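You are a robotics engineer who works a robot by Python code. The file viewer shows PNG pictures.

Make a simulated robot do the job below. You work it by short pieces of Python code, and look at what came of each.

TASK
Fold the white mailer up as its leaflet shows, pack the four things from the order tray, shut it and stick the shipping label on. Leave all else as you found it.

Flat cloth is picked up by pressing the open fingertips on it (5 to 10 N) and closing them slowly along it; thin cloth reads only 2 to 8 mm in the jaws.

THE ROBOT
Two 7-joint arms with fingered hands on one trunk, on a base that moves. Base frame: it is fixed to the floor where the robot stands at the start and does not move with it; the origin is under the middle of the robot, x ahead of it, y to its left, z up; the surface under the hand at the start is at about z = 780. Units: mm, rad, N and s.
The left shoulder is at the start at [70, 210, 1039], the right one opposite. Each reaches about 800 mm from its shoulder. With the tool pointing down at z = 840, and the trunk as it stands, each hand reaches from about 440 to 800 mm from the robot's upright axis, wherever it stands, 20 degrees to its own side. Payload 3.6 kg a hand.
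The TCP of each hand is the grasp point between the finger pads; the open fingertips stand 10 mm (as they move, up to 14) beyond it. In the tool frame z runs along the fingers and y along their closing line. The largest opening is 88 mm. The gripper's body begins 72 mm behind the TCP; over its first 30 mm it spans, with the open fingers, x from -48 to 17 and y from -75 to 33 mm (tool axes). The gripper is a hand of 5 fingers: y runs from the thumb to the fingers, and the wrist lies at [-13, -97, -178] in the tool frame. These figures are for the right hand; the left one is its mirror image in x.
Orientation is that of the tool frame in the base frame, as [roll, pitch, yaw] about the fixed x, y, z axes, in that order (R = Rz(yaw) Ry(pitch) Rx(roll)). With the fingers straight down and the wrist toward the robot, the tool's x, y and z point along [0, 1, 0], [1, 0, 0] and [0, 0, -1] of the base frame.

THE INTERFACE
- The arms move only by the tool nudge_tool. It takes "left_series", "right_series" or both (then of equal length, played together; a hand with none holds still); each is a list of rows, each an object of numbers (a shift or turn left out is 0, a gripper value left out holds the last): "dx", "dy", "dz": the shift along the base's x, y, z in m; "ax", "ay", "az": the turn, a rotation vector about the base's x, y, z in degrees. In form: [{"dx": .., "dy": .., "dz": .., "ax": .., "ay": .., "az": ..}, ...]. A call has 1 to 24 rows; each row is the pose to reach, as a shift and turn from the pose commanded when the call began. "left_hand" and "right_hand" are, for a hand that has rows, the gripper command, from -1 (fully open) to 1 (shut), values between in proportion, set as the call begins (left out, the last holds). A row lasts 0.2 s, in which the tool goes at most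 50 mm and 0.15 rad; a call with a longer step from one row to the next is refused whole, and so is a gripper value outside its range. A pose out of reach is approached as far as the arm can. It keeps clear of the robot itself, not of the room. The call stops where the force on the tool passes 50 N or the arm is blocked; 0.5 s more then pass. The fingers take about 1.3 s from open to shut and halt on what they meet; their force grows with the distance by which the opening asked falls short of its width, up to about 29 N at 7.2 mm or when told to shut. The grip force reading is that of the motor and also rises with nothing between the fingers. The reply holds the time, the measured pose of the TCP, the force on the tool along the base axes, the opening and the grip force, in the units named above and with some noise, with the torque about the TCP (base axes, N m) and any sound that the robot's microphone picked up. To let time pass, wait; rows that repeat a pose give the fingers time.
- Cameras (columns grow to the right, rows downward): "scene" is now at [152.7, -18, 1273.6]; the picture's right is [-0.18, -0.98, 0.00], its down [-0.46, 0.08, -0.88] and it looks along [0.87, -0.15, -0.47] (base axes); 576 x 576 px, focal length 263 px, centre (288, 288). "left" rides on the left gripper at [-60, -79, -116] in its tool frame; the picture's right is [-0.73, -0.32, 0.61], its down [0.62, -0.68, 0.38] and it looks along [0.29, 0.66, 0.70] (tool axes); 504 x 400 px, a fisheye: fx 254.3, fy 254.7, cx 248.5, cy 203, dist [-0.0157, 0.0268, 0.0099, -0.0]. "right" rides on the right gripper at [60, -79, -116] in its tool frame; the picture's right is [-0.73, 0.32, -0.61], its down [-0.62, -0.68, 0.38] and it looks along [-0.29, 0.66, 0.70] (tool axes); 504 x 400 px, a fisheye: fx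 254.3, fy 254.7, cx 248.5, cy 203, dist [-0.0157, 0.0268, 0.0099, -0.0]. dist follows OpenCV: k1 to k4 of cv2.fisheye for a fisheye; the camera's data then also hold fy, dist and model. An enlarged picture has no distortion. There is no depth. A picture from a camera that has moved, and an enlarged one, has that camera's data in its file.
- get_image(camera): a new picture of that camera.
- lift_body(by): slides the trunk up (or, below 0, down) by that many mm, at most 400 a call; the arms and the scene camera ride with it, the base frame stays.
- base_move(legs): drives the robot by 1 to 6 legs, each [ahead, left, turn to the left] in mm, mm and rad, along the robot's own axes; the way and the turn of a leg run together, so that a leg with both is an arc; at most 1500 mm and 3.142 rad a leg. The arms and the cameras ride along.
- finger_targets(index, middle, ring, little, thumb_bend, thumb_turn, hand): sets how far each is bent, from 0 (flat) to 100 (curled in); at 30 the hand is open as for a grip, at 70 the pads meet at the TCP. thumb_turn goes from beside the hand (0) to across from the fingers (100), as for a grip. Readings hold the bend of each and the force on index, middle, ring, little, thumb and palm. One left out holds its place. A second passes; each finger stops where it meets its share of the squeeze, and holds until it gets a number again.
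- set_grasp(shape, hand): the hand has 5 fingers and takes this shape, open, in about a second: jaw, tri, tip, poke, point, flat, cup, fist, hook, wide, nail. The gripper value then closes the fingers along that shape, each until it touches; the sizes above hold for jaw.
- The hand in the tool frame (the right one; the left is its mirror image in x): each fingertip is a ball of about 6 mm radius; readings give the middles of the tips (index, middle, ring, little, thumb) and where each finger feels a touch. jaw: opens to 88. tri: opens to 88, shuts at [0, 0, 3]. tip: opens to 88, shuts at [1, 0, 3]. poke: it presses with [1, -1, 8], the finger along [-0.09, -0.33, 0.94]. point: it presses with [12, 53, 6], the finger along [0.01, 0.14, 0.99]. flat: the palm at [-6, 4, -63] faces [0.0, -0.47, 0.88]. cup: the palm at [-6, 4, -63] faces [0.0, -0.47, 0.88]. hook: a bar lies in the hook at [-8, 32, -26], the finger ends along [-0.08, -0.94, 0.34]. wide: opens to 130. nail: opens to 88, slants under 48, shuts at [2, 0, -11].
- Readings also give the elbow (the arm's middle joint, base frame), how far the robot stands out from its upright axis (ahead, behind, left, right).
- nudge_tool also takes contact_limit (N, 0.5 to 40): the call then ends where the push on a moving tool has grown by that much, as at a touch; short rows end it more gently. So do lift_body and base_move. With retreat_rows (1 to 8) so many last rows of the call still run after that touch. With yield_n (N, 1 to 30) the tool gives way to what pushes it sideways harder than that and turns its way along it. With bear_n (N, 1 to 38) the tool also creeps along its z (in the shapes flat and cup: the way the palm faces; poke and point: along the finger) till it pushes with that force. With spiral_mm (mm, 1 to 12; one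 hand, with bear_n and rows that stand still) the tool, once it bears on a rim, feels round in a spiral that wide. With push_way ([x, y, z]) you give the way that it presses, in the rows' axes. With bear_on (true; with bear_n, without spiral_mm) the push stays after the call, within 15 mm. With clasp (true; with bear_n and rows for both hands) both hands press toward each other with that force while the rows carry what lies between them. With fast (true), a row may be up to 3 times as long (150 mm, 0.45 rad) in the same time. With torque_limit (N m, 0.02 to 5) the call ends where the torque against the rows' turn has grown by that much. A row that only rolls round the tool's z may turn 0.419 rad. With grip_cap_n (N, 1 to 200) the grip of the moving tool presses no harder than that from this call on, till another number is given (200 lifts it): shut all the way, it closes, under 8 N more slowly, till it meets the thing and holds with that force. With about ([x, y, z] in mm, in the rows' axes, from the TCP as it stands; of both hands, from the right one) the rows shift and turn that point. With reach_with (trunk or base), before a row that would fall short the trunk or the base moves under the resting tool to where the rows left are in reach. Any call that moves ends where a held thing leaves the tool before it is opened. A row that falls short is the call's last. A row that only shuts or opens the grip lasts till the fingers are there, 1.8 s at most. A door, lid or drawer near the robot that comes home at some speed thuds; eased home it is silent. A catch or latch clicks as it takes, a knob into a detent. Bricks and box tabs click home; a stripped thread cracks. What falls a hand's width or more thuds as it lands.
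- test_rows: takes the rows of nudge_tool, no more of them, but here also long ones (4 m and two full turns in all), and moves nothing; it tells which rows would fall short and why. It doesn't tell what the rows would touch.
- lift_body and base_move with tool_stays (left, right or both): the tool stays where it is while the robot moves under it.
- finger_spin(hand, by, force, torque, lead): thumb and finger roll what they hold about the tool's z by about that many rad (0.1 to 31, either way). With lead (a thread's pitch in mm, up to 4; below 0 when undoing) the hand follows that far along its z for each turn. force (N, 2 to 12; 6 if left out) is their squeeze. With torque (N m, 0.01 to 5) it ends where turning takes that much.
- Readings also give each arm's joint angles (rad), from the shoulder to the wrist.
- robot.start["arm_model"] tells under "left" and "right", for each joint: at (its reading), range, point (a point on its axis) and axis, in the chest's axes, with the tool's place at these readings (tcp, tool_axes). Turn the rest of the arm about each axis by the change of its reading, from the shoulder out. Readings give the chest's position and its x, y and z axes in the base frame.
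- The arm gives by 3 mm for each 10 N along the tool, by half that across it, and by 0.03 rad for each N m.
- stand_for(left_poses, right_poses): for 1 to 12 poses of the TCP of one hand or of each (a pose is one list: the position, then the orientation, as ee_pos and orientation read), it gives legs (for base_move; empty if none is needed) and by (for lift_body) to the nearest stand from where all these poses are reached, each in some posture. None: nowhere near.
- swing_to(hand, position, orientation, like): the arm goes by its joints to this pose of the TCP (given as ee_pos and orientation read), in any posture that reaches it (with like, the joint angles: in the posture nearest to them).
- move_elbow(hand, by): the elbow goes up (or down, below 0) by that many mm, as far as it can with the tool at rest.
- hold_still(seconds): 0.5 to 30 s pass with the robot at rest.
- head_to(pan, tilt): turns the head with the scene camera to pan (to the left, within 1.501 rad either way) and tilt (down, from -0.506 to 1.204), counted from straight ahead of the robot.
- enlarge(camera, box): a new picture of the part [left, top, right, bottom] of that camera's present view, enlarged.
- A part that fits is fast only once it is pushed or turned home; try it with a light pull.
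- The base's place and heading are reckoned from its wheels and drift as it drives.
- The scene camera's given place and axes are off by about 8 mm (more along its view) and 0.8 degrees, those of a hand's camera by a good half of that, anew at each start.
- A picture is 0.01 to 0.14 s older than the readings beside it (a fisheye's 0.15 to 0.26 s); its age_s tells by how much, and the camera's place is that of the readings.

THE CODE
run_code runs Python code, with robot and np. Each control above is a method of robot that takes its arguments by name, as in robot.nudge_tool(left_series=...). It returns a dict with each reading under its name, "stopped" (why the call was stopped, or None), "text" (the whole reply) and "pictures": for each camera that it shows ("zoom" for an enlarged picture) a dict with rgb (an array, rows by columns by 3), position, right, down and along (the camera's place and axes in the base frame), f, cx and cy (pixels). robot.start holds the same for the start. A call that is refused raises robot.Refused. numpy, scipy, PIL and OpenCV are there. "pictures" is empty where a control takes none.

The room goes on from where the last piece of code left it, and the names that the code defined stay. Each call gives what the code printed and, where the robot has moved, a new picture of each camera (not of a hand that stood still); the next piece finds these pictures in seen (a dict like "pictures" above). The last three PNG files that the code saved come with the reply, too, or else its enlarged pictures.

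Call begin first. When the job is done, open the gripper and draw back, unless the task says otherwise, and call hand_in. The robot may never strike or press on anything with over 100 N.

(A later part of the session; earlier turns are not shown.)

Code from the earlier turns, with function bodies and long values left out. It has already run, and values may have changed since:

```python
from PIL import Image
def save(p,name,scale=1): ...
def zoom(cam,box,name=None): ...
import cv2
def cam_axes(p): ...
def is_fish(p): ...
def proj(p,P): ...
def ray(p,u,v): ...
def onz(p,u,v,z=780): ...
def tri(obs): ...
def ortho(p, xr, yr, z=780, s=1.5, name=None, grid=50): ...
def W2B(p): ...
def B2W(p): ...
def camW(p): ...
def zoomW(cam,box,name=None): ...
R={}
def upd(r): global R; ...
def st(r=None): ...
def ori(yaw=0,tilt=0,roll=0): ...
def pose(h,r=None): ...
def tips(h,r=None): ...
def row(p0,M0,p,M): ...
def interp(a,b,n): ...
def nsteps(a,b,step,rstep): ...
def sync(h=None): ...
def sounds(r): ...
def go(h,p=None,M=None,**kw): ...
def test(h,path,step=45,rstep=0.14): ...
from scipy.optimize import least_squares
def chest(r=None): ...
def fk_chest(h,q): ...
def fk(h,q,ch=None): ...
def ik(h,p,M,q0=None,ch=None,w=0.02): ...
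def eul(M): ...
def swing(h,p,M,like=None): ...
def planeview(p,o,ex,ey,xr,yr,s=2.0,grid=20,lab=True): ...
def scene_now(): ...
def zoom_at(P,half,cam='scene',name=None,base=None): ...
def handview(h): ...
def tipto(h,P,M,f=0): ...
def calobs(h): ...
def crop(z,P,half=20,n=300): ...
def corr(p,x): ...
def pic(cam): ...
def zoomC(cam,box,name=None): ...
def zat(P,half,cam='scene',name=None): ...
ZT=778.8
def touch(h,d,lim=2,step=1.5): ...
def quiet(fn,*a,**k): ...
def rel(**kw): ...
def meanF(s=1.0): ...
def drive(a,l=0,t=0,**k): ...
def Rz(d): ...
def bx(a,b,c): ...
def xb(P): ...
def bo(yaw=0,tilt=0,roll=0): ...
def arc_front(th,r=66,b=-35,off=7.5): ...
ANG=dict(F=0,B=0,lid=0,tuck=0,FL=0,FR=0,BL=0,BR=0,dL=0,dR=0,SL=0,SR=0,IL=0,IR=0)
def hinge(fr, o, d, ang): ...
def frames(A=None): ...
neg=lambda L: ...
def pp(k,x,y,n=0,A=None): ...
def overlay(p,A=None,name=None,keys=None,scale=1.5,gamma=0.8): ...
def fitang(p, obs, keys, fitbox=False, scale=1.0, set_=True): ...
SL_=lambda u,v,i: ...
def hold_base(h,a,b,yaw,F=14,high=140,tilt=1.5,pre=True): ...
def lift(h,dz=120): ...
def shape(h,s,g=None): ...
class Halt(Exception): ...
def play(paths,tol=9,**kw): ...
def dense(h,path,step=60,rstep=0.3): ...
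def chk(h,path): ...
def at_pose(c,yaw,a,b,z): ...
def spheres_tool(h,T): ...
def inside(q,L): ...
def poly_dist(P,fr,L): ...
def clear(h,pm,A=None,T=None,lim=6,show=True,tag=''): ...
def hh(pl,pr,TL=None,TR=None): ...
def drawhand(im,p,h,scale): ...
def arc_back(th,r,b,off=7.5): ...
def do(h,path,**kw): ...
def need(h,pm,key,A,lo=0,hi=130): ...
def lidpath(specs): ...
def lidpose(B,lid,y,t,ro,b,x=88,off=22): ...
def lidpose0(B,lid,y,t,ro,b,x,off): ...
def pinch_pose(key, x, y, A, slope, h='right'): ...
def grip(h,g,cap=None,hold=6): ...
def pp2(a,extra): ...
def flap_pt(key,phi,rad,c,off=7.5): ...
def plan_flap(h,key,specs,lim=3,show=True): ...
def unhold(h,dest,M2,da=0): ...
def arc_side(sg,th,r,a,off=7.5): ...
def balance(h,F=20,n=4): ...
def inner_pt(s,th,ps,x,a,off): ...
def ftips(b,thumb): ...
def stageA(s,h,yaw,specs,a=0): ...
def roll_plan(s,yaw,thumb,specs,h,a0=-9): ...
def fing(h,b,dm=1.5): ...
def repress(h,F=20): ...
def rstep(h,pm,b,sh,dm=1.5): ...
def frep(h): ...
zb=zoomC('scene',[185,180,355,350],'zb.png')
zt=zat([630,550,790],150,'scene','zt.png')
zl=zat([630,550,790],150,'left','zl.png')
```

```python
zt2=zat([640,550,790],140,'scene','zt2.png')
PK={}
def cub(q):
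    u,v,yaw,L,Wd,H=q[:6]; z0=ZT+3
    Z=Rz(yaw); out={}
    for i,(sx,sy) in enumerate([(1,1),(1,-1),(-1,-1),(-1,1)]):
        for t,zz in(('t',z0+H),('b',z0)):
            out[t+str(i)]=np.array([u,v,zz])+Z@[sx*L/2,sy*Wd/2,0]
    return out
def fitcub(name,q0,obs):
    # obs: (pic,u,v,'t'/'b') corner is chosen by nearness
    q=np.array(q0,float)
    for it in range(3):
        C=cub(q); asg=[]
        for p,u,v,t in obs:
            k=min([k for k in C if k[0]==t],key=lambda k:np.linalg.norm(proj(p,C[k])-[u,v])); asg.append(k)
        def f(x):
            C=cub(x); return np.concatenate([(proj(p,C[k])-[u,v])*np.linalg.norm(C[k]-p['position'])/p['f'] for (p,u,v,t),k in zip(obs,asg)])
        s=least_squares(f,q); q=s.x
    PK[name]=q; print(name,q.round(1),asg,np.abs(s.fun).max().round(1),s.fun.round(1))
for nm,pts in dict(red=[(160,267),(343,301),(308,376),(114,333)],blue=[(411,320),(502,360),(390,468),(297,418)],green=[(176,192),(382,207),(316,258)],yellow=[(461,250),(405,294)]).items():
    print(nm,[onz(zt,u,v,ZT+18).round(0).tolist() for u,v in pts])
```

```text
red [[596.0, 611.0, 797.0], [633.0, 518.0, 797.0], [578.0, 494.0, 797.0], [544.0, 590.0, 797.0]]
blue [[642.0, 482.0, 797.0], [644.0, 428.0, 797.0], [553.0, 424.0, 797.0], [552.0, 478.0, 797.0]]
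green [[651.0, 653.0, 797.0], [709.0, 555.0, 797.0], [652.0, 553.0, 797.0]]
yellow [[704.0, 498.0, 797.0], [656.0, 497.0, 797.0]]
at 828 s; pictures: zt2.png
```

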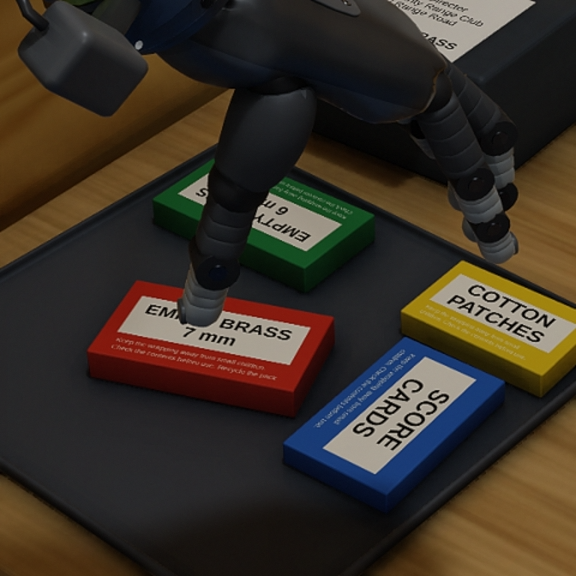

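```python
fitcub('red',[588,553,21,60,102,18],[(zt,160,267,'t'),(zt,343,301,'t'),(zt,308,376,'t'),(zt,114,333,'t'),(zt,308,394,'b'),(zt,116,356,'b'),(zl,296,201,'t'),(zl,258,362,'t'),(zl,316,403,'t'),(zl,333,401,'b')])
fitcub('blue',[598,453,2,90,54,15],[(zt,411,320,'t'),(zt,502,360,'t'),(zt,390,468,'t'),(zt,297,418,'t'),(zt,390,484,'b'),(zt,298,437,'b'),(zt,500,378,'b'),(zl,342,86,'b'),(zl,437,149,'b')][:7])
fitcub('green',[680,604,0,57,100,18],[(zt,176,192,'t'),(zt,382,207,'t'),(zt,316,258,'t'),(zt,316,277,'b'),(zt,177,212,'b'),(zt,380,228,'b'),(zl,224,184,'t'),(zl,163,297,'t'),(zl,194,354,'t'),(zl,259,229,'t'),(zl,271,229,'b')])
fitcub('yellow',[680,458,0,50,80,18],[(zt2,460,260,'t'),(zt2,401,309,'t'),(zt2,402,330,'b'),(zt2,542,377,'t'),(zt2,538,398,'b'),(zt,461,250,'t'),(zt,405,294,'t')])
def drawcub(p,name,scale=1.5):
    im=cv2.resize(p['rgb'],None,fx=scale,fy=scale,interpolation=cv2.INTER_CUBIC)
    for q in PK.values():
        C=cub(q)
        for a,b in [('t0','t1'),('t1','t2'),('t2','t3'),('t3','t0')]+[('t%d'%i,'b%d'%i) for i in range(4)]:
            A_=proj(p,C[a])*scale; B_=proj(p,C[b])*scale; cv2.line(im,tuple(np.round(A_).astype(int).tolist()),tuple(np.round(B_).astype(int).tolist()),(255,0,255),1,cv2.LINE_AA)
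    Image.fromarray(im).save(name)
drawcub(zt2,'a.png'); drawcub(zl,'b.png')
```

```text
red [587.4 554.3  21.5  55.5 100.4  14.1] ['t0', 't1', 't2', 't3', 'b2', 'b3', 't1', 't0', 't3', 'b3'] 1.9 [-1.1  1.5 -0.1  1.4 -1.2 -1.7 -0.9  1.  -0.6  0.5 -0.5  0.6 -1.2 -1.7 -0.8 -0.2  0.4  0.7 -1.  -1.9]
blue [601.2 456.    2.3  90.7  54.   11.1] ['t0', 't1', 't2', 't3', 'b2', 'b3', 'b1'] 0.9 [ 0.1  0.  -0.3  0.3  0.  -0.9 -0.2  0.6  0.1  0.  -0.2  0.   0.4  0. ]
green [679.5 605.8   1.1  56.6 100.   12.6] ['t3', 't1', 't2', 'b2', 'b3', 'b1', 't1', 't0', 't3', 't2', 'b2'] 1.7 [-1.7  1.4 -1.1  1.6 -1.5  0.9 -1.1  1.  -1.3  0.7  0.2  0.4 -1.  -0.7  0.8 -0.9 -1.5 -0.8 -1.6 -1.5 -1.6 -1.3]
yellow [682.3 458.6   0.1  47.5  80.7  13. ] ['t0', 't3', 'b3', 't2', 'b2', 't0', 't3'] 0.8 [ 0.3  0.8 -0.3 -0.2 -0.7  0.1 -0.5 -0.5  0.8 -0.1  0.3  0.   0.2 -0.1]
at 828 s; pictures: a.png, b.png
```

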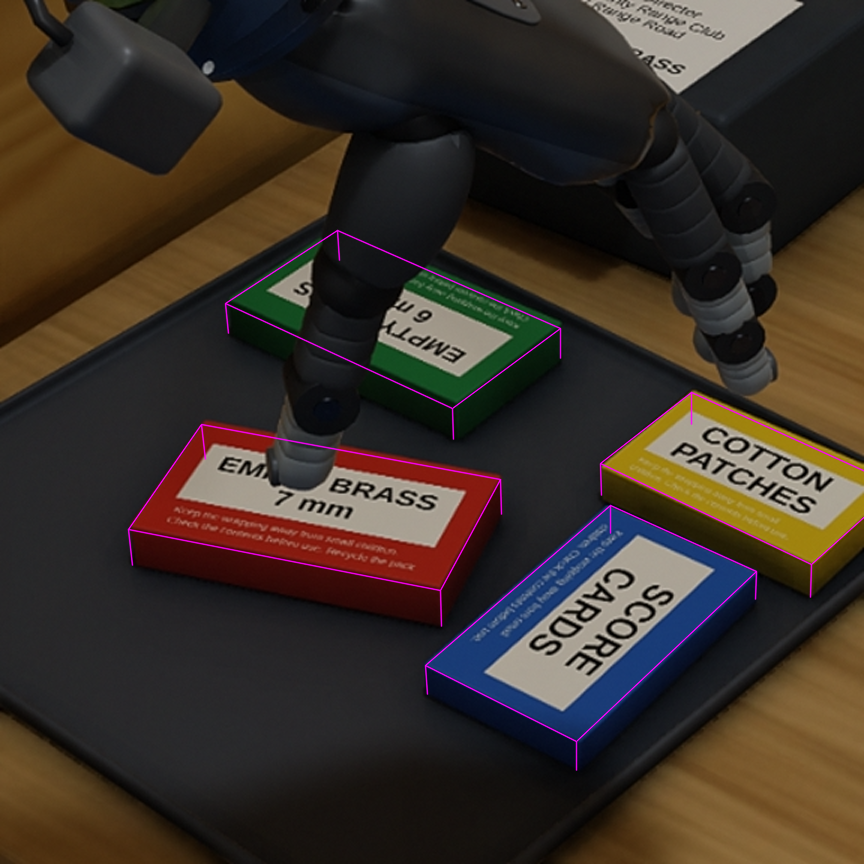

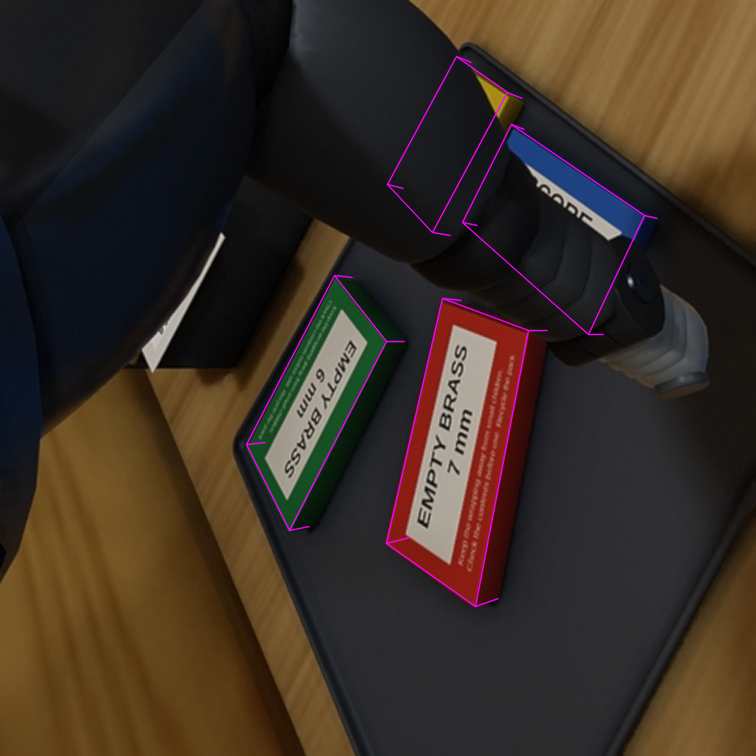

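```python
c0,C0=chest(); print(c0, R['left_joint angles'])
picks={'red':(np.array([587.4,554.3,790]),21.5),'green':(np.array([679.5,605.8,790]),1),'yellow':(np.array([682,458.6,790]),0),'blue-':(np.array([601,456,790]),-88),'blue+':(np.array([601,456,790]),92),
 'box0':(bx(10,0,15),3),'box-87':(bx(10,30,15),-87),'box-87r':(bx(10,-30,15),-87)}
for d in [(117,70,0),(117,30,0),(140,50,-40),(100,100,0)]:
    print('---',d)
    for k,(p,y) in picks.items():
        q,e,ea,pts=ik('left',p,ori(y),ch=(c0+d,C0))
        print(k,q.round(2),round(e,1),round(ea,1),'elb',pts[3].round(0))
```

```text
[ -24.6    0.9 1119.8] [1.424, 1.396, -1.286, 1.754, 1.686, -1.072, -0.19]
--- (117, 70, 0)
red [ 1.   1.4 -1.4  1.7  0.8 -0.7  1. ] 0.0 0.0 elb [ 227.  580. 1081.]
green [ 1.1  1.1 -1.4  0.9  1.7 -0.7 -0.2] 0.0 0.0 elb [ 312.  539. 1050.]
yellow [ 1.1  1.1 -1.4  1.4  1.1 -0.7  0.5] 0.0 0.0 elb [ 311.  539. 1046.]
blue- [ 1.1  1.  -1.2  1.   2.  -1.4 -1.7] 0.1 0.0 elb [ 326.  525. 1034.]
blue+ [ 1.7  0.8 -2.3  1.6  1.2 -1.4  2.5] 0.1 0.0 elb [ 389.  485. 1137.]
box0 [ 1.5  0.2 -2.   1.9  0.7 -1.4  2. ] 0.1 0.0 elb [ 463.  310. 1082.]
box-87 [ 1.2  0.6 -1.5  1.7  1.5 -0.9 -0.4] 0.0 0.0 elb [ 412.  418. 1011.]
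box-87r [ 1.2  0.4 -1.5  1.6  1.4 -0.9 -0.3] 0.0 0.0 elb [ 432.  366. 1007.]
--- (117, 30, 0)
red [ 1.   1.4 -1.4  1.6  1.  -0.7  0.8] 0.0 0.0 elb [ 224.  541. 1084.]
green [ 1.1  1.  -1.2  0.6  1.8 -0.7 -0.5] 0.1 0.0 elb [ 332.  484. 1041.]
yellow [ 1.1  1.1 -1.4  1.3  1.2 -0.7  0.3] 0.0 0.0 elb [ 307.  503. 1052.]
blue- [ 1.2  1.  -1.4  0.8  2.2 -1.4 -1.8] 0.1 0.0 elb [ 338.  482. 1050.]
blue+ [ 1.7  0.9 -2.2  1.5  1.2 -1.4  2.4] 0.1 0.0 elb [ 370.  466. 1125.]
box0 [ 1.5  0.3 -2.   2.   0.7 -1.4  1.9] 0.1 0.0 elb [ 455.  312. 1078.]
box-87 [ 1.1  0.7 -1.5  1.8  1.5 -0.9 -0.5] 0.0 0.0 elb [ 396.  408. 1015.]
box-87r [ 1.2  0.5 -1.5  1.7  1.4 -0.9 -0.4] 0.0 0.0 elb [ 420.  360. 1010.]
--- (140, 50, -40)
red [ 1.2  1.5 -1.5  1.8  1.  -0.8  0.9] 0.0 0.0 elb [ 219.  567. 1065.]
green [ 1.2  1.2 -1.4  1.1  1.7 -0.7 -0.2] 0.0 0.0 elb [ 308.  539. 1032.]
yellow [ 1.2  1.2 -1.4  1.6  1.1 -0.8  0.5] 0.0 0.0 elb [ 307.  539. 1030.]
blue- [ 1.1  1.1 -1.2  1.2  2.1 -1.4 -1.6] 0.0 0.0 elb [ 323.  528. 1018.]
blue+ [ 1.9  0.9 -2.5  1.7  1.3 -1.4  2.5] 0.1 0.0 elb [ 387.  484. 1135.]
box0 [ 1.7  0.2 -2.   2.1  0.8 -1.4  2.1] 0.1 0.0 elb [ 486.  300. 1097.]
box-87 [ 1.2  0.7 -1.5  1.9  1.5 -0.9 -0.3] 0.0 0.0 elb [426. 426. 991.]
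box-87r [ 1.2  0.5 -1.5  1.8  1.4 -0.9 -0.2] 0.0 0.0 elb [452. 376. 987.]
--- (100, 100, 0)
red [ 1.   1.3 -1.4  1.7  0.8 -0.8  1.1] 0.0 0.0 elb [ 228.  603. 1070.]
green [ 1.1  1.  -1.4  1.   1.6 -0.7 -0.1] 0.0 0.0 elb [ 307.  562. 1050.]
yellow [ 1.1  1.  -1.4  1.4  1.  -0.8  0.6] 0.0 0.0 elb [ 314.  554. 1039.]
blue- [ 1.1  0.9 -1.2  1.   2.  -1.4 -1.6] 0.1 0.0 elb [ 324.  543. 1030.]
blue+ [ 1.7  0.7 -2.3  1.5  1.3 -1.4  2.5] 0.0 0.0 elb [ 392.  489. 1138.]
box0 [ 1.4  0.1 -1.9  1.7  0.7 -1.4  1.9] 0.1 0.0 elb [ 445.  316. 1069.]
box-87 [ 1.2  0.4 -1.5  1.6  1.5 -0.9 -0.5] 0.0 0.0 elb [ 409.  416. 1010.]
box-87r [ 1.2  0.2 -1.5  1.5  1.4 -0.9 -0.4] 0.0 0.0 elb [ 424.  362. 1008.]
at 828 s; pictures: none, as the robot has not moved
```

```python
do('right',[(np.array([380,-340,900.]),ori(10,0))],step=30)
do('left',[(np.array([400,230,1060.]),ori(-30,0))],step=30)
drive(110,45,0); st()
upd(robot.head_to(pan=0.6,tilt=0.7))
zt3=zat([700,560,800],190,'scene','zt3.png')
```

```text
base W [77.7 46.8] 0.40107045659157664 None
t=836.8 stop=None
 left: W[ 506.4  275.8 1063.2] F[-0.1 -0.   0.1] w=81.8 jaw ff=[0.1, 0.0, 0.0, 0.0, 0.0, 0.0] elb[ 255.8  547.  1136.1]
 right: W[ 485.5 -292.4  900.9] F[-0.2 -0.1 -1.1] w=82.8 jaw ff=[0.0, 0.0, 0.0, 0.1, 0.0, 0.0] elb[ 142.4 -471.7 1119.9]
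at 838 s; pictures: scene, right, left, zt3.png
```

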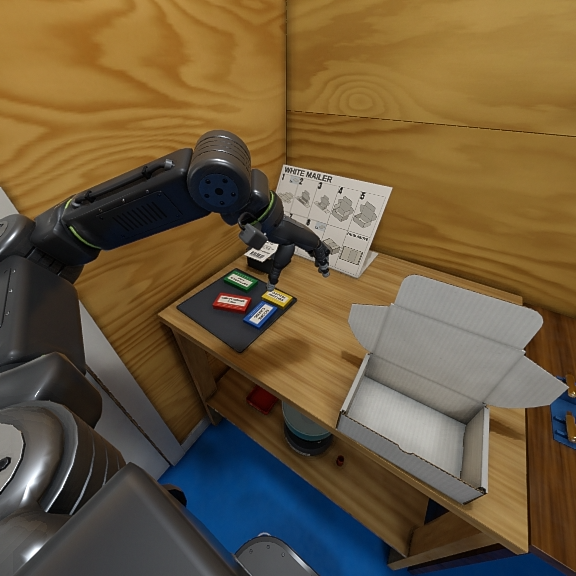

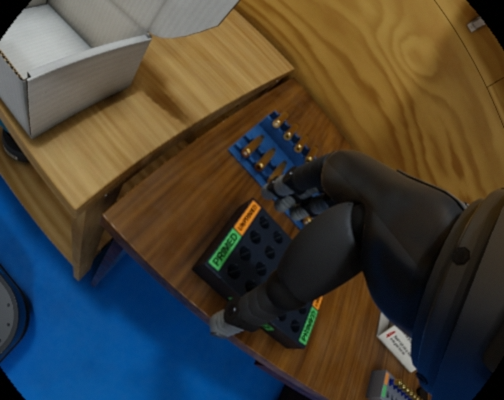

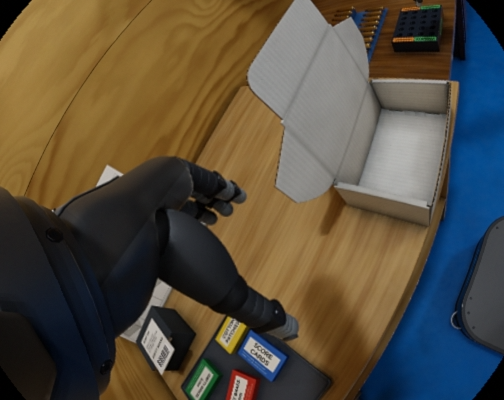

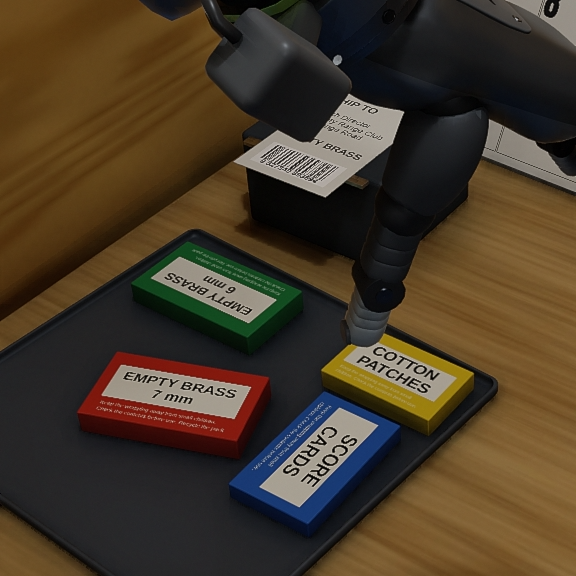

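```python
PK0={k:v.copy() for k,v in PK.items()}
fitcub('red',PK['red'],[(zt3,117,352,'t'),(zt3,270,376,'t'),(zt3,237,441,'t'),(zt3,79,410,'t'),(zt3,237,459,'b'),(zt3,81,428,'b')])
fitcub('green',PK['green'],[(zt3,189,241,'t'),(zt3,303,291,'t'),(zt3,248,336,'t'),(zt3,132,283,'t'),(zt3,248,353,'b'),(zt3,134,299,'b')])
fitcub('blue',PK['blue'],[(zt3,322,391,'t'),(zt3,401,428,'t'),(zt3,306,524,'t'),(zt3,229,482,'t'),(zt3,306,536,'b'),(zt3,231,497,'b')])
fitcub('yellow',PK['yellow'],[(zt3,475,373,'t'),(zt3,430,420,'t'),(zt3,321,369,'t'),(zt3,429,436,'b'),(zt3,322,385,'b'),(zt3,472,390,'b')])
zld2=zat([810,610,830],110,'left','zld.png')
ortho(zt3,(500,800),(380,720),ZT+6,2,'o.png')
p=pic('scene'); overlay(p,ANG,'ov.png')
```

```text
red [588.8 555.6  20.8  55.6  99.6  14.6] ['t0', 't1', 't2', 't3', 'b2', 'b3'] 1.0 [ 0.5 -0.8 -0.4  0.9 -0.5 -0.4 -1.   0.5  1.  -0.5  0.4  0.3]
green [681.2 606.5   1.5  56.4  99.3  13.5] ['t0', 't1', 't2', 't3', 'b2', 'b3'] 0.7 [ 0.  -0.  -0.3 -0.3 -0.5  0.5 -0.3 -0.   0.7 -0.   0.4 -0.1]
blue [600.6 456.9   1.8  88.8  55.4  11.3] ['t0', 't1', 't2', 't3', 'b2', 'b3'] 1.1 [ 1.1  0.6 -1.  -0.4  0.2 -0.4 -0.6  0.2  0.9  0.6 -0.6 -0.6]
yellow [682.6 459.3   1.4  48.6  80.4  13.6] ['t1', 't2', 't3', 'b2', 'b3', 'b1'] 0.9 [-0.7  0.3 -0.4 -0.2 -0.1 -0.   0.3  0.   0.1  0.1  0.9 -0.2]
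at 841 s; pictures: zld.png, o.png, ov.png
```

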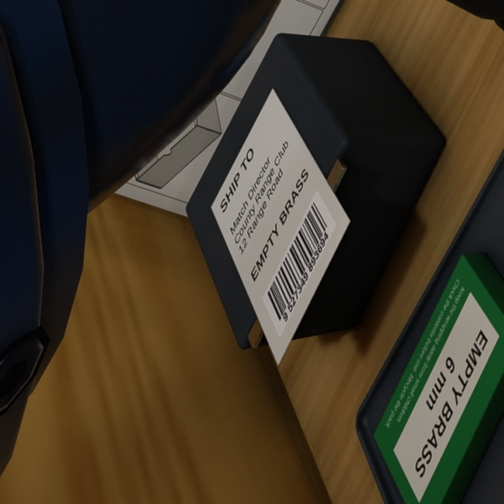

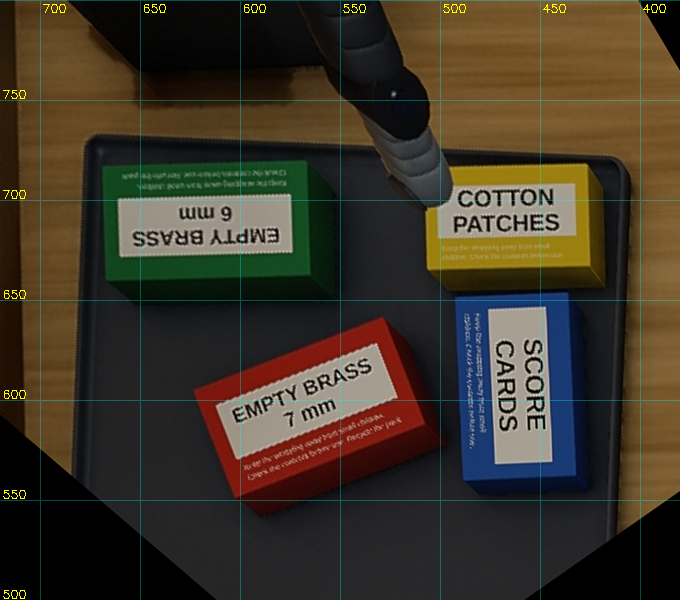

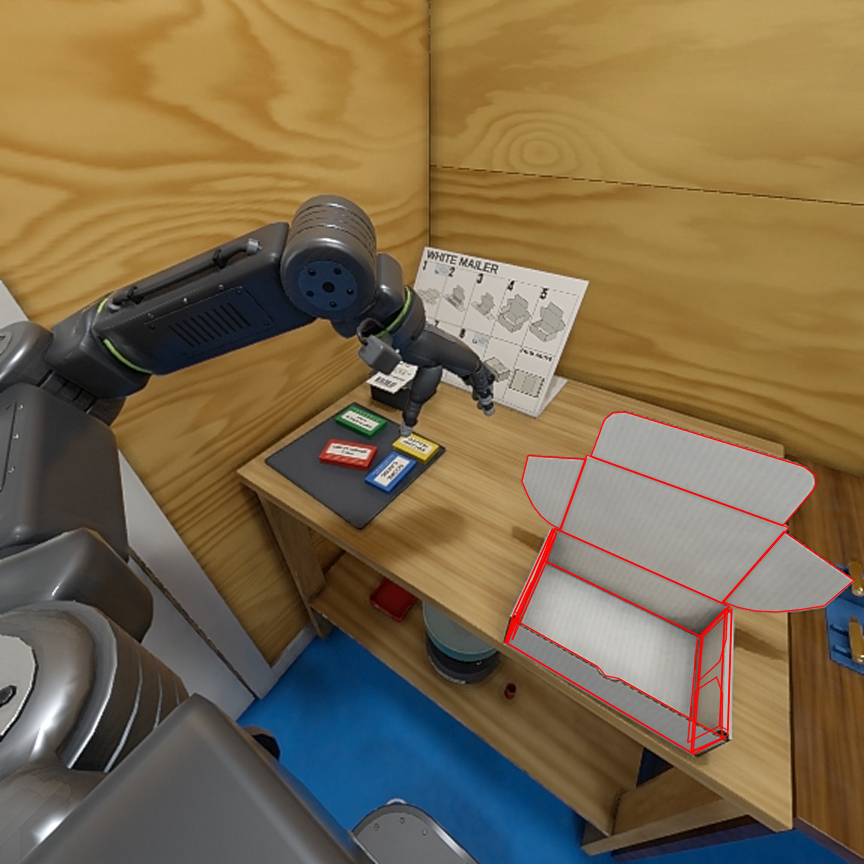

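```python
LF,e1=tri([(zt3,233,161),(zld2,278,363)]); RF,e2=tri([(zt3,326,197),(zld2,351,222)])
print(LF,e1,RF,e2, np.linalg.norm(LF-RF))
zz=(LF[2]+RF[2])/2
print([onz(zld2,u,v,zz).round(1) for u,v in [(278,363),(351,222),(273,89),(207,226)]])
def gw(w): return float(np.clip(1-2*w/88,-1,1))
def pick_pose(name,yaw,z,du=0,dx=3):
    q=PK[name]; M=ori(yaw); return np.array([q[0],q[1],z])-M[:,0]*dx+M[:,1]*du, M
p,M=pick_pose('red',20.8,ZT+3+12)
do('left',[(np.array([560,500,960.]),ori(10)),(p+[0,0,50],M)],step=30,grip={'left':gw(74)}); st()
print(R['left_fingertips'])
zc=zat(p,80,'scene','zc.png'); drawcub(zc,'a.png')
```

```text
[754.3 652.2 836.1] [1.497494640381141, 1.4968805135729886] [722.6 542.6 867.9] [0.9133400614479863, 0.9120093964864634] 118.39510743609863
[array([736.5, 632.3, 852. ]), array([737.2, 556.2, 852. ]), array([850.8, 560.6, 852. ]), array([843.7, 644.4, 852. ])]
t=846.4 stop=None
 left: W[591.3 551.7 842. ] F[ 0.1  0.  -0.1] w=72.7 jaw ff=[0.1, 0.1, 0.1, 0.0, 0.1, 0.0] elb[ 212.3  556.6 1093.7]
 right: W[ 488.  -292.8  899.6] F[0.1 0.9 0. ] w=82.8 jaw ff=[0.0, 0.0, 0.1, 0.0, 0.0, 0.0] elb[ 142.4 -471.7 1119.9]
[[-5.3, 42.0, 3.0], [9.5, 43.5, 2.8], [23.0, 43.3, -0.5], [35.3, 42.1, -12.6], [0.0, -43.9, 1.8]]
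at 846 s; pictures: scene, left, zc.png, a.png
```

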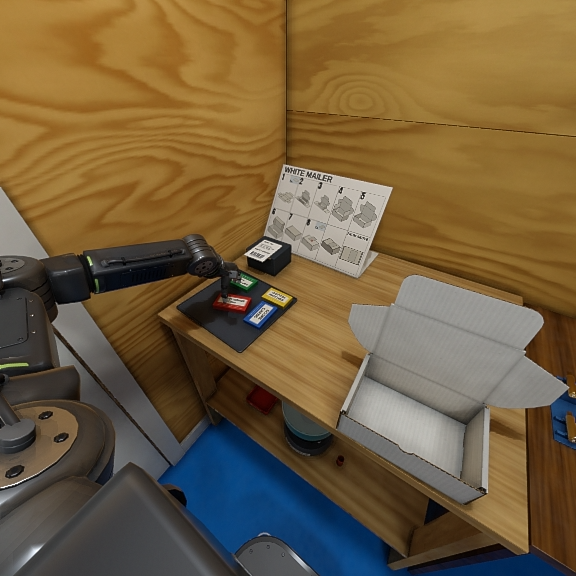

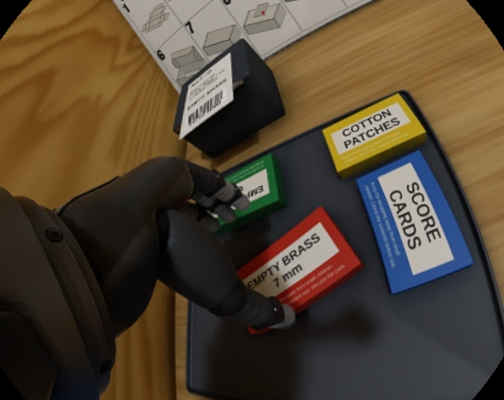

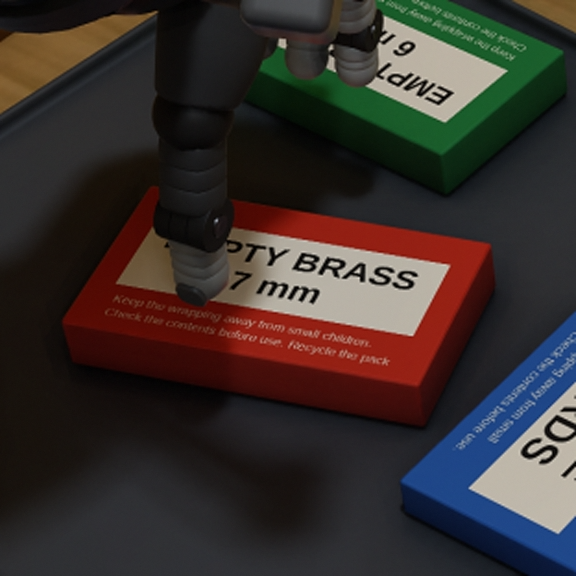

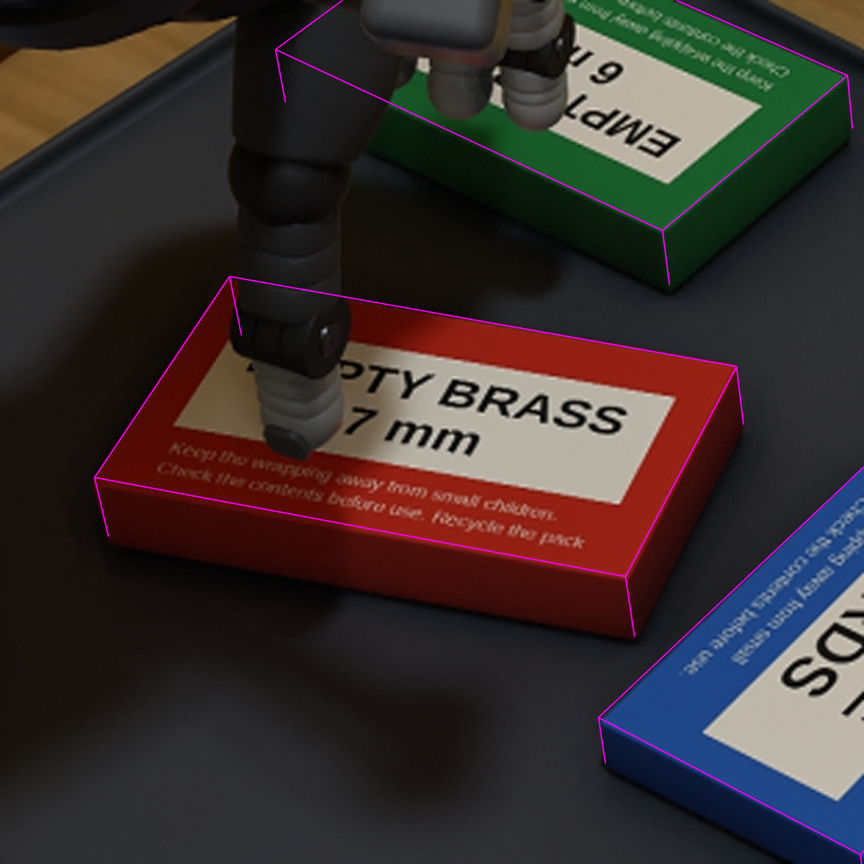

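```python
zld3=zat([800,600,845],90,'left','zld3.png'); zsd3=zat([800,600,845],90,'scene','zsd3.png')
play({'left':[(p+[0,0,8],M)]},step=10,contact_limit=3,keep=True); st()
print(touch('left',[0,0,-14],1.5)); st(); frep('left')
```

```text
t=848.5 stop=None
 left: W[589.8 553.8 800.8] F[-0.2 -0.3 -0.3] w=72.7 jaw ff=[0.0, 0.0, 0.1, 0.0, 0.1, 0.1] elb[ 220.5  553.7 1082.3]
 right: W[ 488.1 -292.7  899.5] F[ 0.8  0.7 -0.3] w=82.8 jaw ff=[0.0, 0.1, 0.0, 0.1, 0.1, 0.0] elb[ 142.4 -471.7 1119.9]
STOPPED: stopped in row 8 (left hand): the force on the tool changed by as much as was asked; the commanded pose now lies on the row's line, as far along as the tool got
True
t=850.6 stop=stopped in row 8 (left hand): the force on the tool changed by as much as was asked; the commanded pose now lies on the row's line, as far along as the tool got
 left: W[589.4 554.2 794.1] F[ 1.  -0.  -0.3] w=72.7 jaw ff=[0.0, 0.1, 0.0, 0.1, 0.0, 0.0] elb[ 224.6  555.2 1080.3]
 right: W[ 488.1 -292.7  899.5] F[-1.7 -0.4 -0.2] w=82.8 jaw ff=[0.0, 0.0, 0.0, 0.0, 0.0, 0.0] elb[ 146.6 -471.8 1117.8]
[ 1.  -0.  -0.3] [0.0, 0.1, 0.0, 0.1, 0.0, 0.0] [36.0, 36.0, 36.0, 38.0, 38.0, 98.0] [[131.6, 526.0, 12.5], [128.6, 540.6, 12.7], [124.3, 553.4, 16.0], [48.0, 505.4, 13.3]] None
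at 851 s; pictures: scene, left, zld3.png, zsd3.png
```

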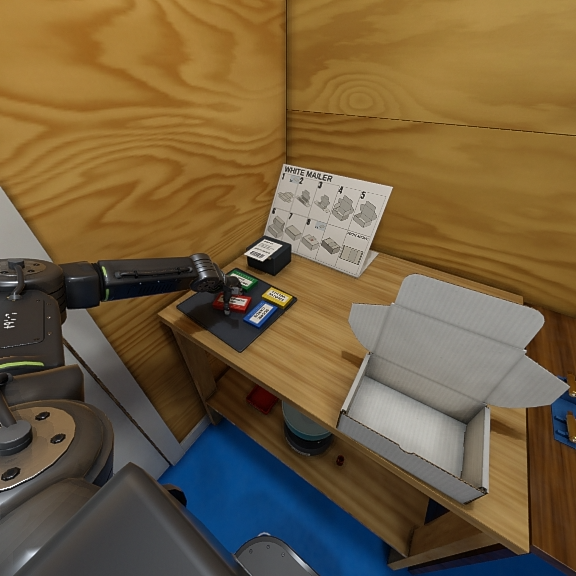

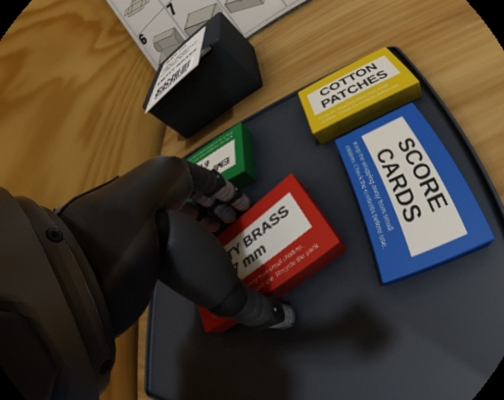

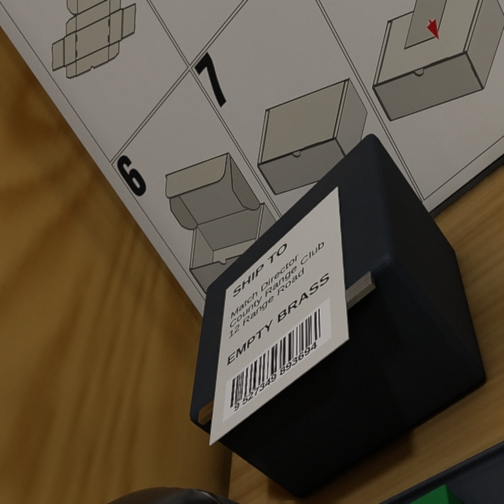

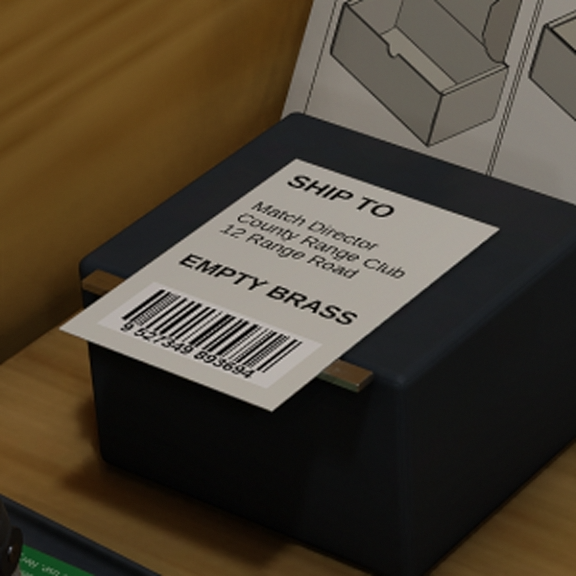

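```python
obs={'LF':[(zld3,210,445),(zsd3,59,329),(zld2,278,363)],'RF':[(zld3,350,338),(zsd3,274,411),(zld2,351,222)],'RB':[(zld3,337,188),(zsd3,500,229),(zld2,273,89)],'LB':[(zld3,225,273),(zsd3,296,159),(zld2,207,226)]}
LAB={}
for k,o in obs.items():
    X,e=tri(o); LAB[k]=X; print(k,X.round(1),np.round(e,1))
print(touch('left',[0,0,-3],3)); frep('left')
grip('left',1,cap=12,hold=8); frep('left'); st()
```

```text
LF [751.9 649.5 838.5] [0.6 0.9 1.5]
RF [747.  563.7 844.3] [1.3 2.2 1.5]
RB [865.2 569.6 843.5] [0.8 2.  1.7]
LB [836.8 630.3 860.4] [3.4 4.3 6.1]
STOPPED: stopped in row 2 (left hand): the force on the tool changed by as much as was asked; the commanded pose now lies on the row's line, as far along as the tool got
True
[0.3 0.2 0.7] [0.1, 2.0, 0.1, 0.0, 0.0, 0.0] [36.0, 36.0, 36.0, 38.0, 38.0, 98.0] [[131.3, 526.0, 12.1], [128.3, 540.6, 12.3], [124.0, 553.4, 15.6], [47.7, 505.4, 12.9]] [None, [8.3, 43.9, 10.5], None, None, None]
grip left 50.5 12.7 [7.6, 4.0, 1.8, 0.1, 12.2, 0.1]
[0.4 1.1 1.8] [7.6, 4.0, 1.8, 0.1, 12.2, 0.1] [48.0, 48.0, 48.0, 51.0, 47.0, 99.0] [[120.6, 522.5, 10.8], [117.4, 536.1, 10.9], [112.2, 549.1, 14.5], [59.0, 508.6, 11.6]] [[-6.0, 27.4, 3.9], [8.6, 26.8, 3.3], [23.0, 25.5, -0.6], None, [-1.3, -30.2, 2.6]]
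t=854.0 stop=None
 left: W[590.  553.6 792.9] F[0.4 1.1 1.8] w=50.5 jaw ff=[7.6, 4.0, 1.8, 0.1, 12.2, 0.1] elb[ 224.6  555.2 1080.3]
 right: W[ 488.  -292.9  899.5] F[-0.1 -0.1 -1. ] w=82.8 jaw ff=[0.1, 0.0, 0.0, 0.0, 0.1, 0.0] elb[ 146.6 -471.8 1117.8]
at 854 s; pictures: scene, left
```

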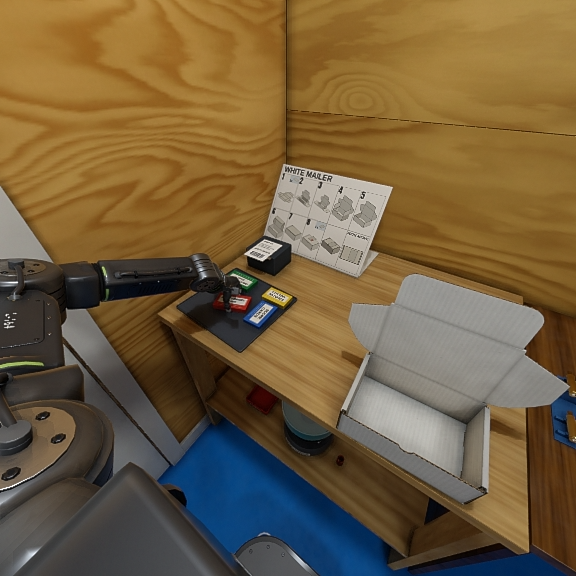

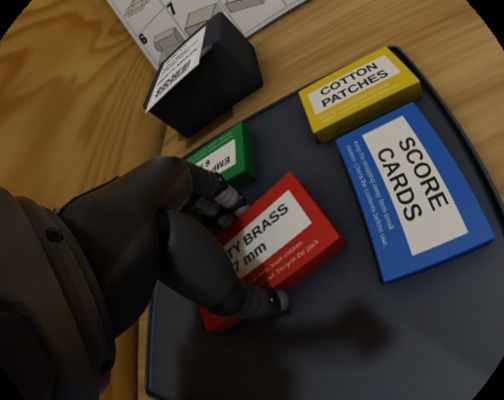

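```python
p,M=pose('left')
play({'left':[(p+[0,0,30],M)]},step=10); print(meanF(0.5)['left'])
Mb=bo(-90)
def place_pose(a,b,c,dx=3): return bx(a,b,c)-Mb[:,0]*dx, Mb
for b in(-39,39):
    for c in (14,60,125): clear('left',place_pose(8,b,c),lim=12,tag=(b,c))
path=[(p+[0,0,130],M),(np.array([530,330,930.]),ori(-40)),place_pose(-5,60,140),place_pose(8,-39,125)]
do('left',path,step=30); st()
upd(robot.head_to(pan=0.1,tilt=0.85))
zat(bx(0,0,60),150,'scene','z.png')
```

```text
[ 0.   0.  -0.8]
(-39, 14) left base/middle:2 base/thumb:2 base/index:2 table/middle:4 table/thumb:4 table/index:5 base/ring:5 table/ring:8
(-39, 60) left clear
(-39, 125) left clear
(39, 14) left base/middle:2 base/thumb:2 base/index:2 table/middle:4 table/thumb:4 table/index:5 base/ring:5 table/ring:8 IL/thumbP:12
(39, 60) left clear
(39, 125) left clear
t=862.4 stop=None
 left: W[537.7  -7.6 904.1] F[ 0.  -1.2 -0.5] w=50.5 jaw ff=[6.4, 3.4, 1.7, 0.0, 11.5, 0.0] elb[ 434.2  364.4 1068.6]
 right: W[ 488.  -292.7  899.8] F[0.2 0.2 0.3] w=82.8 jaw ff=[0.0, 0.0, 0.0, 0.1, 0.1, 0.0] elb[ 141.4 -470.3 1115.6]
at 864 s; pictures: scene, left, z.png
```

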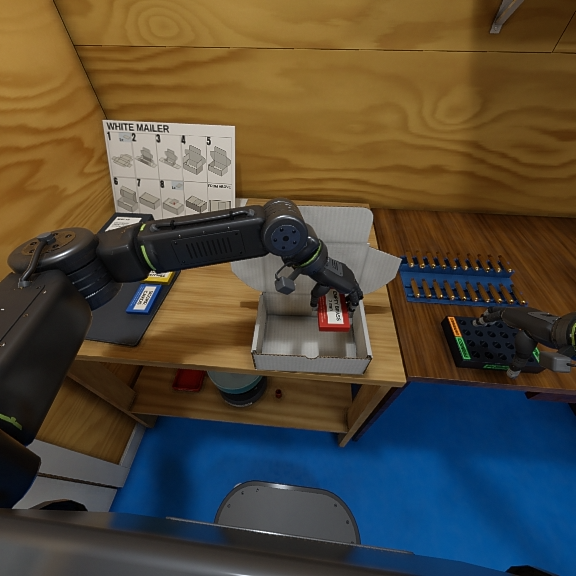

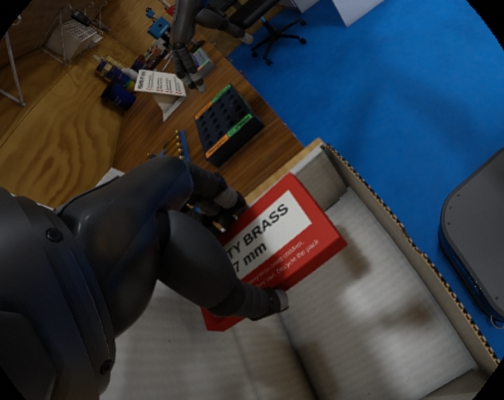

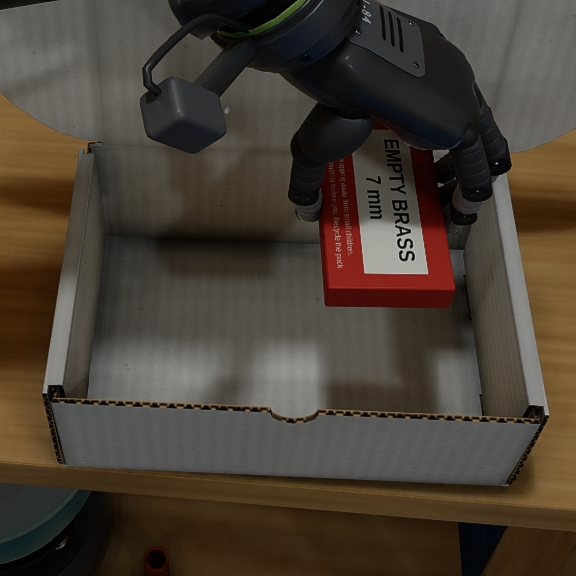

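```python
def put(a,b,cend,wopen):
    play({'left':[place_pose(a,b,cend+30)]},step=20,keep=True)
    play({'left':[place_pose(a,b,cend+6)]},step=6,keep=True,contact_limit=4,quiet=True)
    if not R['stopped']: play({'left':[place_pose(a,b,cend-6)]},step=1.5,keep=True,contact_limit=3,quiet=True)
    print('down',xb(pose('left')[0]).round(1),meanF(0.5)['left'],R['left_finger forces'])
    grip('left',gw(wopen),hold=6)
    p,M=pose('left'); play({'left':[(p+[0,0,20],M)]},step=8,quiet=True,contact_limit=4)
    play({'left':[place_pose(a-5,b,135)]},step=25); st()
put(8,-39,13,68)
zat(bx(0,0,40),150,'scene','z.png')
```

```text
STOPPED: stopped in row 7 (left hand): the force on the tool changed by as much as was asked; the commanded pose now lies on the row's line, as far along as the tool got
down [  5.8 -38.7  13.9] [ 0.1 -0.1 -0.2] [6.8, 3.4, 1.7, 0.0, 11.8, 0.0]
grip left 65.9 0.1 [0.1, 0.0, 0.0, 0.0, 0.0, 0.0]
t=874.6 stop=None
 left: W[531.2  -7.5 913.4] F[ 0.5 -0.5  0.1] w=65.9 jaw ff=[0.0, 0.1, 0.0, 0.0, 0.1, 0.0] elb[ 432.8  365.  1071.5]
 right: W[ 487.9 -292.8  899.7] F[-0.1  0.5  0.5] w=82.8 jaw ff=[0.1, 0.1, 0.1, 0.0, 0.1, 0.1] elb[ 142.1 -468.  1118.3]
at 875 s; pictures: scene, left, z.png
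```

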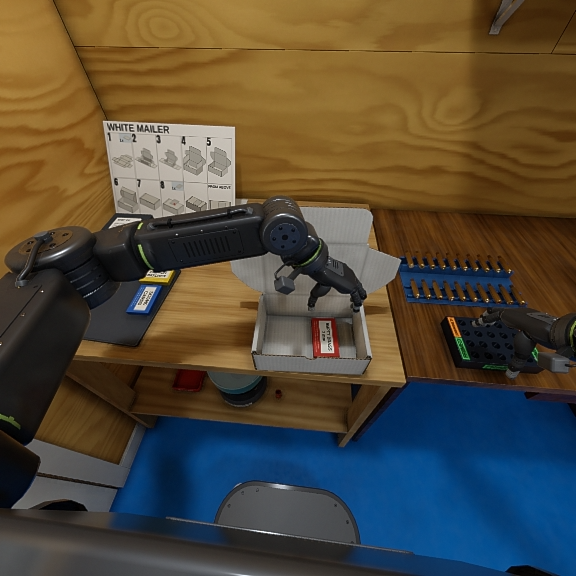

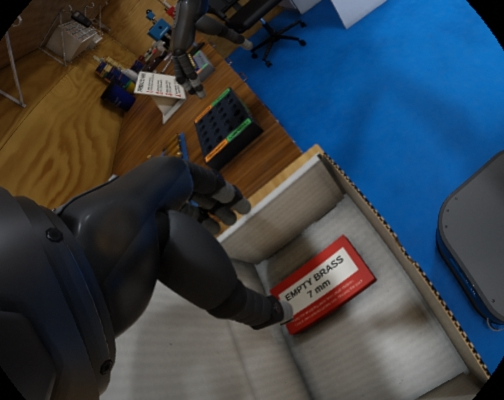

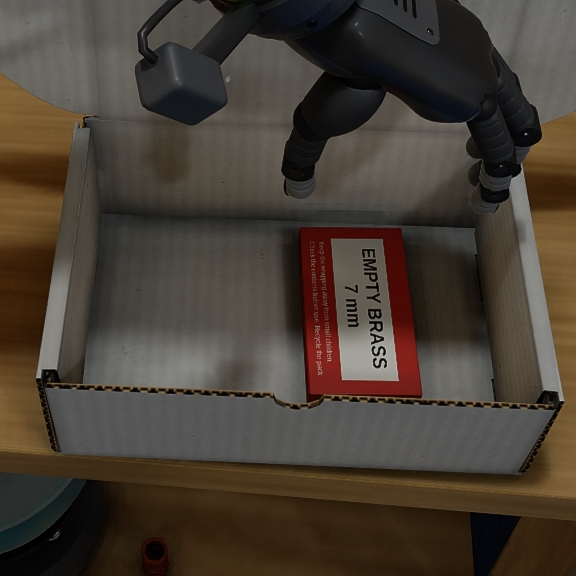

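```python
def labclear(h,pm,T=None):
    N,C,Rr=spheres_tool(h,R[h+'_fingertips'] if T is None else T); P=pm[0]+C@pm[1].T
    lo=np.array([748,563,839.]); hi=np.array([870,650,845.]); d1=np.linalg.norm(np.maximum(0,np.maximum(lo-P,P-hi)),axis=1)-Rr
    lo=np.array([768,545,779.]); hi=np.array([890,665,841.]); d2=np.linalg.norm(np.maximum(0,np.maximum(lo-P,P-hi)),axis=1)-Rr
    return N[int(d1.argmin())],d1.min().round(1),N[int(d2.argmin())],d2.min().round(1)
p,M=pick_pose('green',1.5,794.5,du=-1.0)
for d in ([0,0,0],[0,0,18],[-15,0,18],[-15,0,45],[0,0,45]): print(d,labclear('left',(p+d,M)))
do('left',[place_pose(-10,60,140),(np.array([530,330,930.]),ori(-40)),(np.array([630,560,900.]),M),(p+[-15,0,50],M),(p+[-15,0,22],M),(p+[0,0,18],M)],step=25,grip={'left':gw(69)}); st()
upd(robot.head_to(pan=0.6,tilt=0.7))
zc=zat(p,90,'scene','zc.png'); print(tips('left').round(1))
```

```text
[0, 0, 0] ('middleP', np.float64(17.2), 'middleP', np.float64(32.3))
[0, 0, 18] ('middleP', np.float64(12.3), 'middleP', np.float64(32.3))
[-15, 0, 18] ('middleP', np.float64(27.3), 'middleP', np.float64(47.3))
[-15, 0, 45] ('middle', np.float64(32.6), 'middle', np.float64(52.9))
[0, 0, 45] ('middle', np.float64(18.3), 'middle', np.float64(38.5))
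t=883.1 stop=None
 left: W[678.5 603.7 813.7] F[0.1 0.5 0.2] w=67.6 jaw ff=[0.0, 0.0, 0.1, 0.0, 0.0, 0.1] elb[ 311.1  508.1 1056.7]
 right: W[ 486.6 -292.8  901.5] F[-0.2 -0.2  0.3] w=82.8 jaw ff=[0.1, 0.0, 0.1, 0.1, 0.0, 0.0] elb[ 142.5 -471.8 1118.8]
[[718.7 599.8 810.4]
 [718.7 613.6 810.7]
 [719.2 629.  813.3]
 [719.3 641.3 826.1]
 [635.8 603.2 811.4]]
at 884 s; pictures: scene, left, zc.png
```

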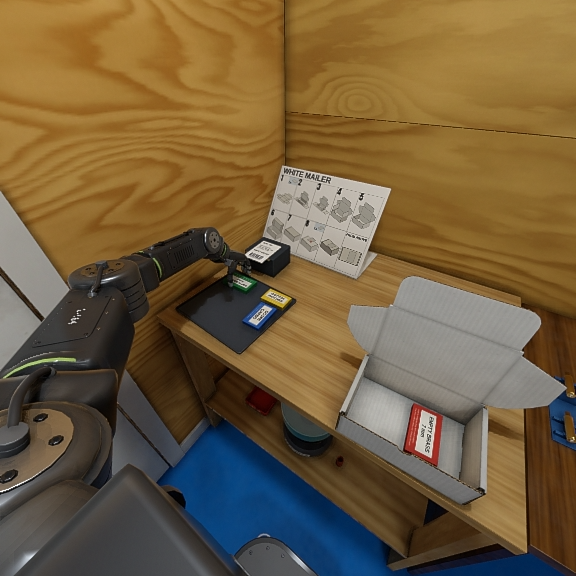

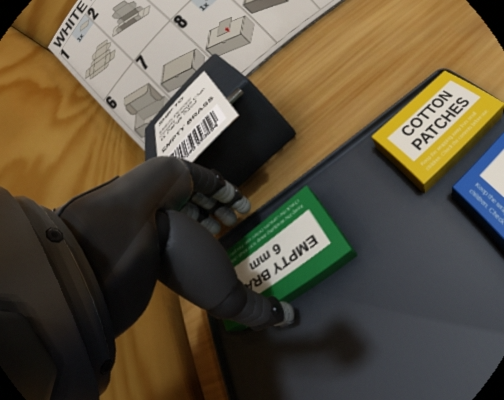

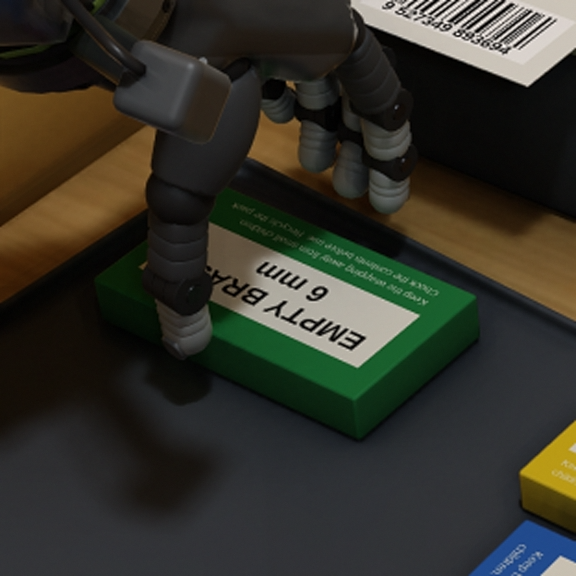

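```python
def take(p,M,cap=12):
    play({'left':[(p,M)]},step=3,contact_limit=3,keep=True,quiet=True)
    print('down',pose('left')[0].round(1),R['left_finger forces'],R.get('left_touch'))
    return pose('left')[0][2]<p[2]+2.5
if take(p+[1.5,0,0],M):
    grip('left',1,cap=12,hold=8); frep('left')
    q,_=pose('left')
    play({'left':[(q+[-3,0,12],M),(q+[-25,0,30],M)]},step=8); print(meanF(0.5)['left'],R['left_grip_width'])
st()
```

```text
down [680.5 603.7 795.1] [0.7, 0.0, 0.1, 0.1, 0.1, 0.0] [[-8.5, 43.9, 7.3], None, None, None, None]
grip left 49.5 11.9 [6.4, 3.8, 2.1, 0.0, 12.0, 0.0]
[ 0.1 -0.2 -0.2] [6.4, 3.8, 2.1, 0.0, 12.0, 0.0] [48.0, 48.0, 49.0, 53.0, 48.0, 99.0] [[213.7, 556.9, 13.0], [214.3, 570.7, 12.4], [213.3, 585.2, 16.1], [149.7, 563.1, 13.9]] [[-4.4, 26.1, 2.9], [8.4, 26.6, 2.9], [24.5, 25.0, 0.6], None, [-0.5, -30.1, 1.6]]
[-0.2 -0.1 -0.8] 49.6
t=891.0 stop=None
 left: W[656.5 601.6 823.8] F[ 0.9 -1.  -1.1] w=49.6 jaw ff=[6.2, 3.6, 2.0, 0.0, 11.9, 0.0] elb[ 286.5  525.3 1064.9]
 right: W[ 486.9 -292.6  901.5] F[-0.7  0.1  0.4] w=82.8 jaw ff=[0.1, 0.1, 0.0, 0.0, 0.0, 0.1] elb[ 142.5 -471.8 1118.8]
at 891 s; pictures: scene, left
```

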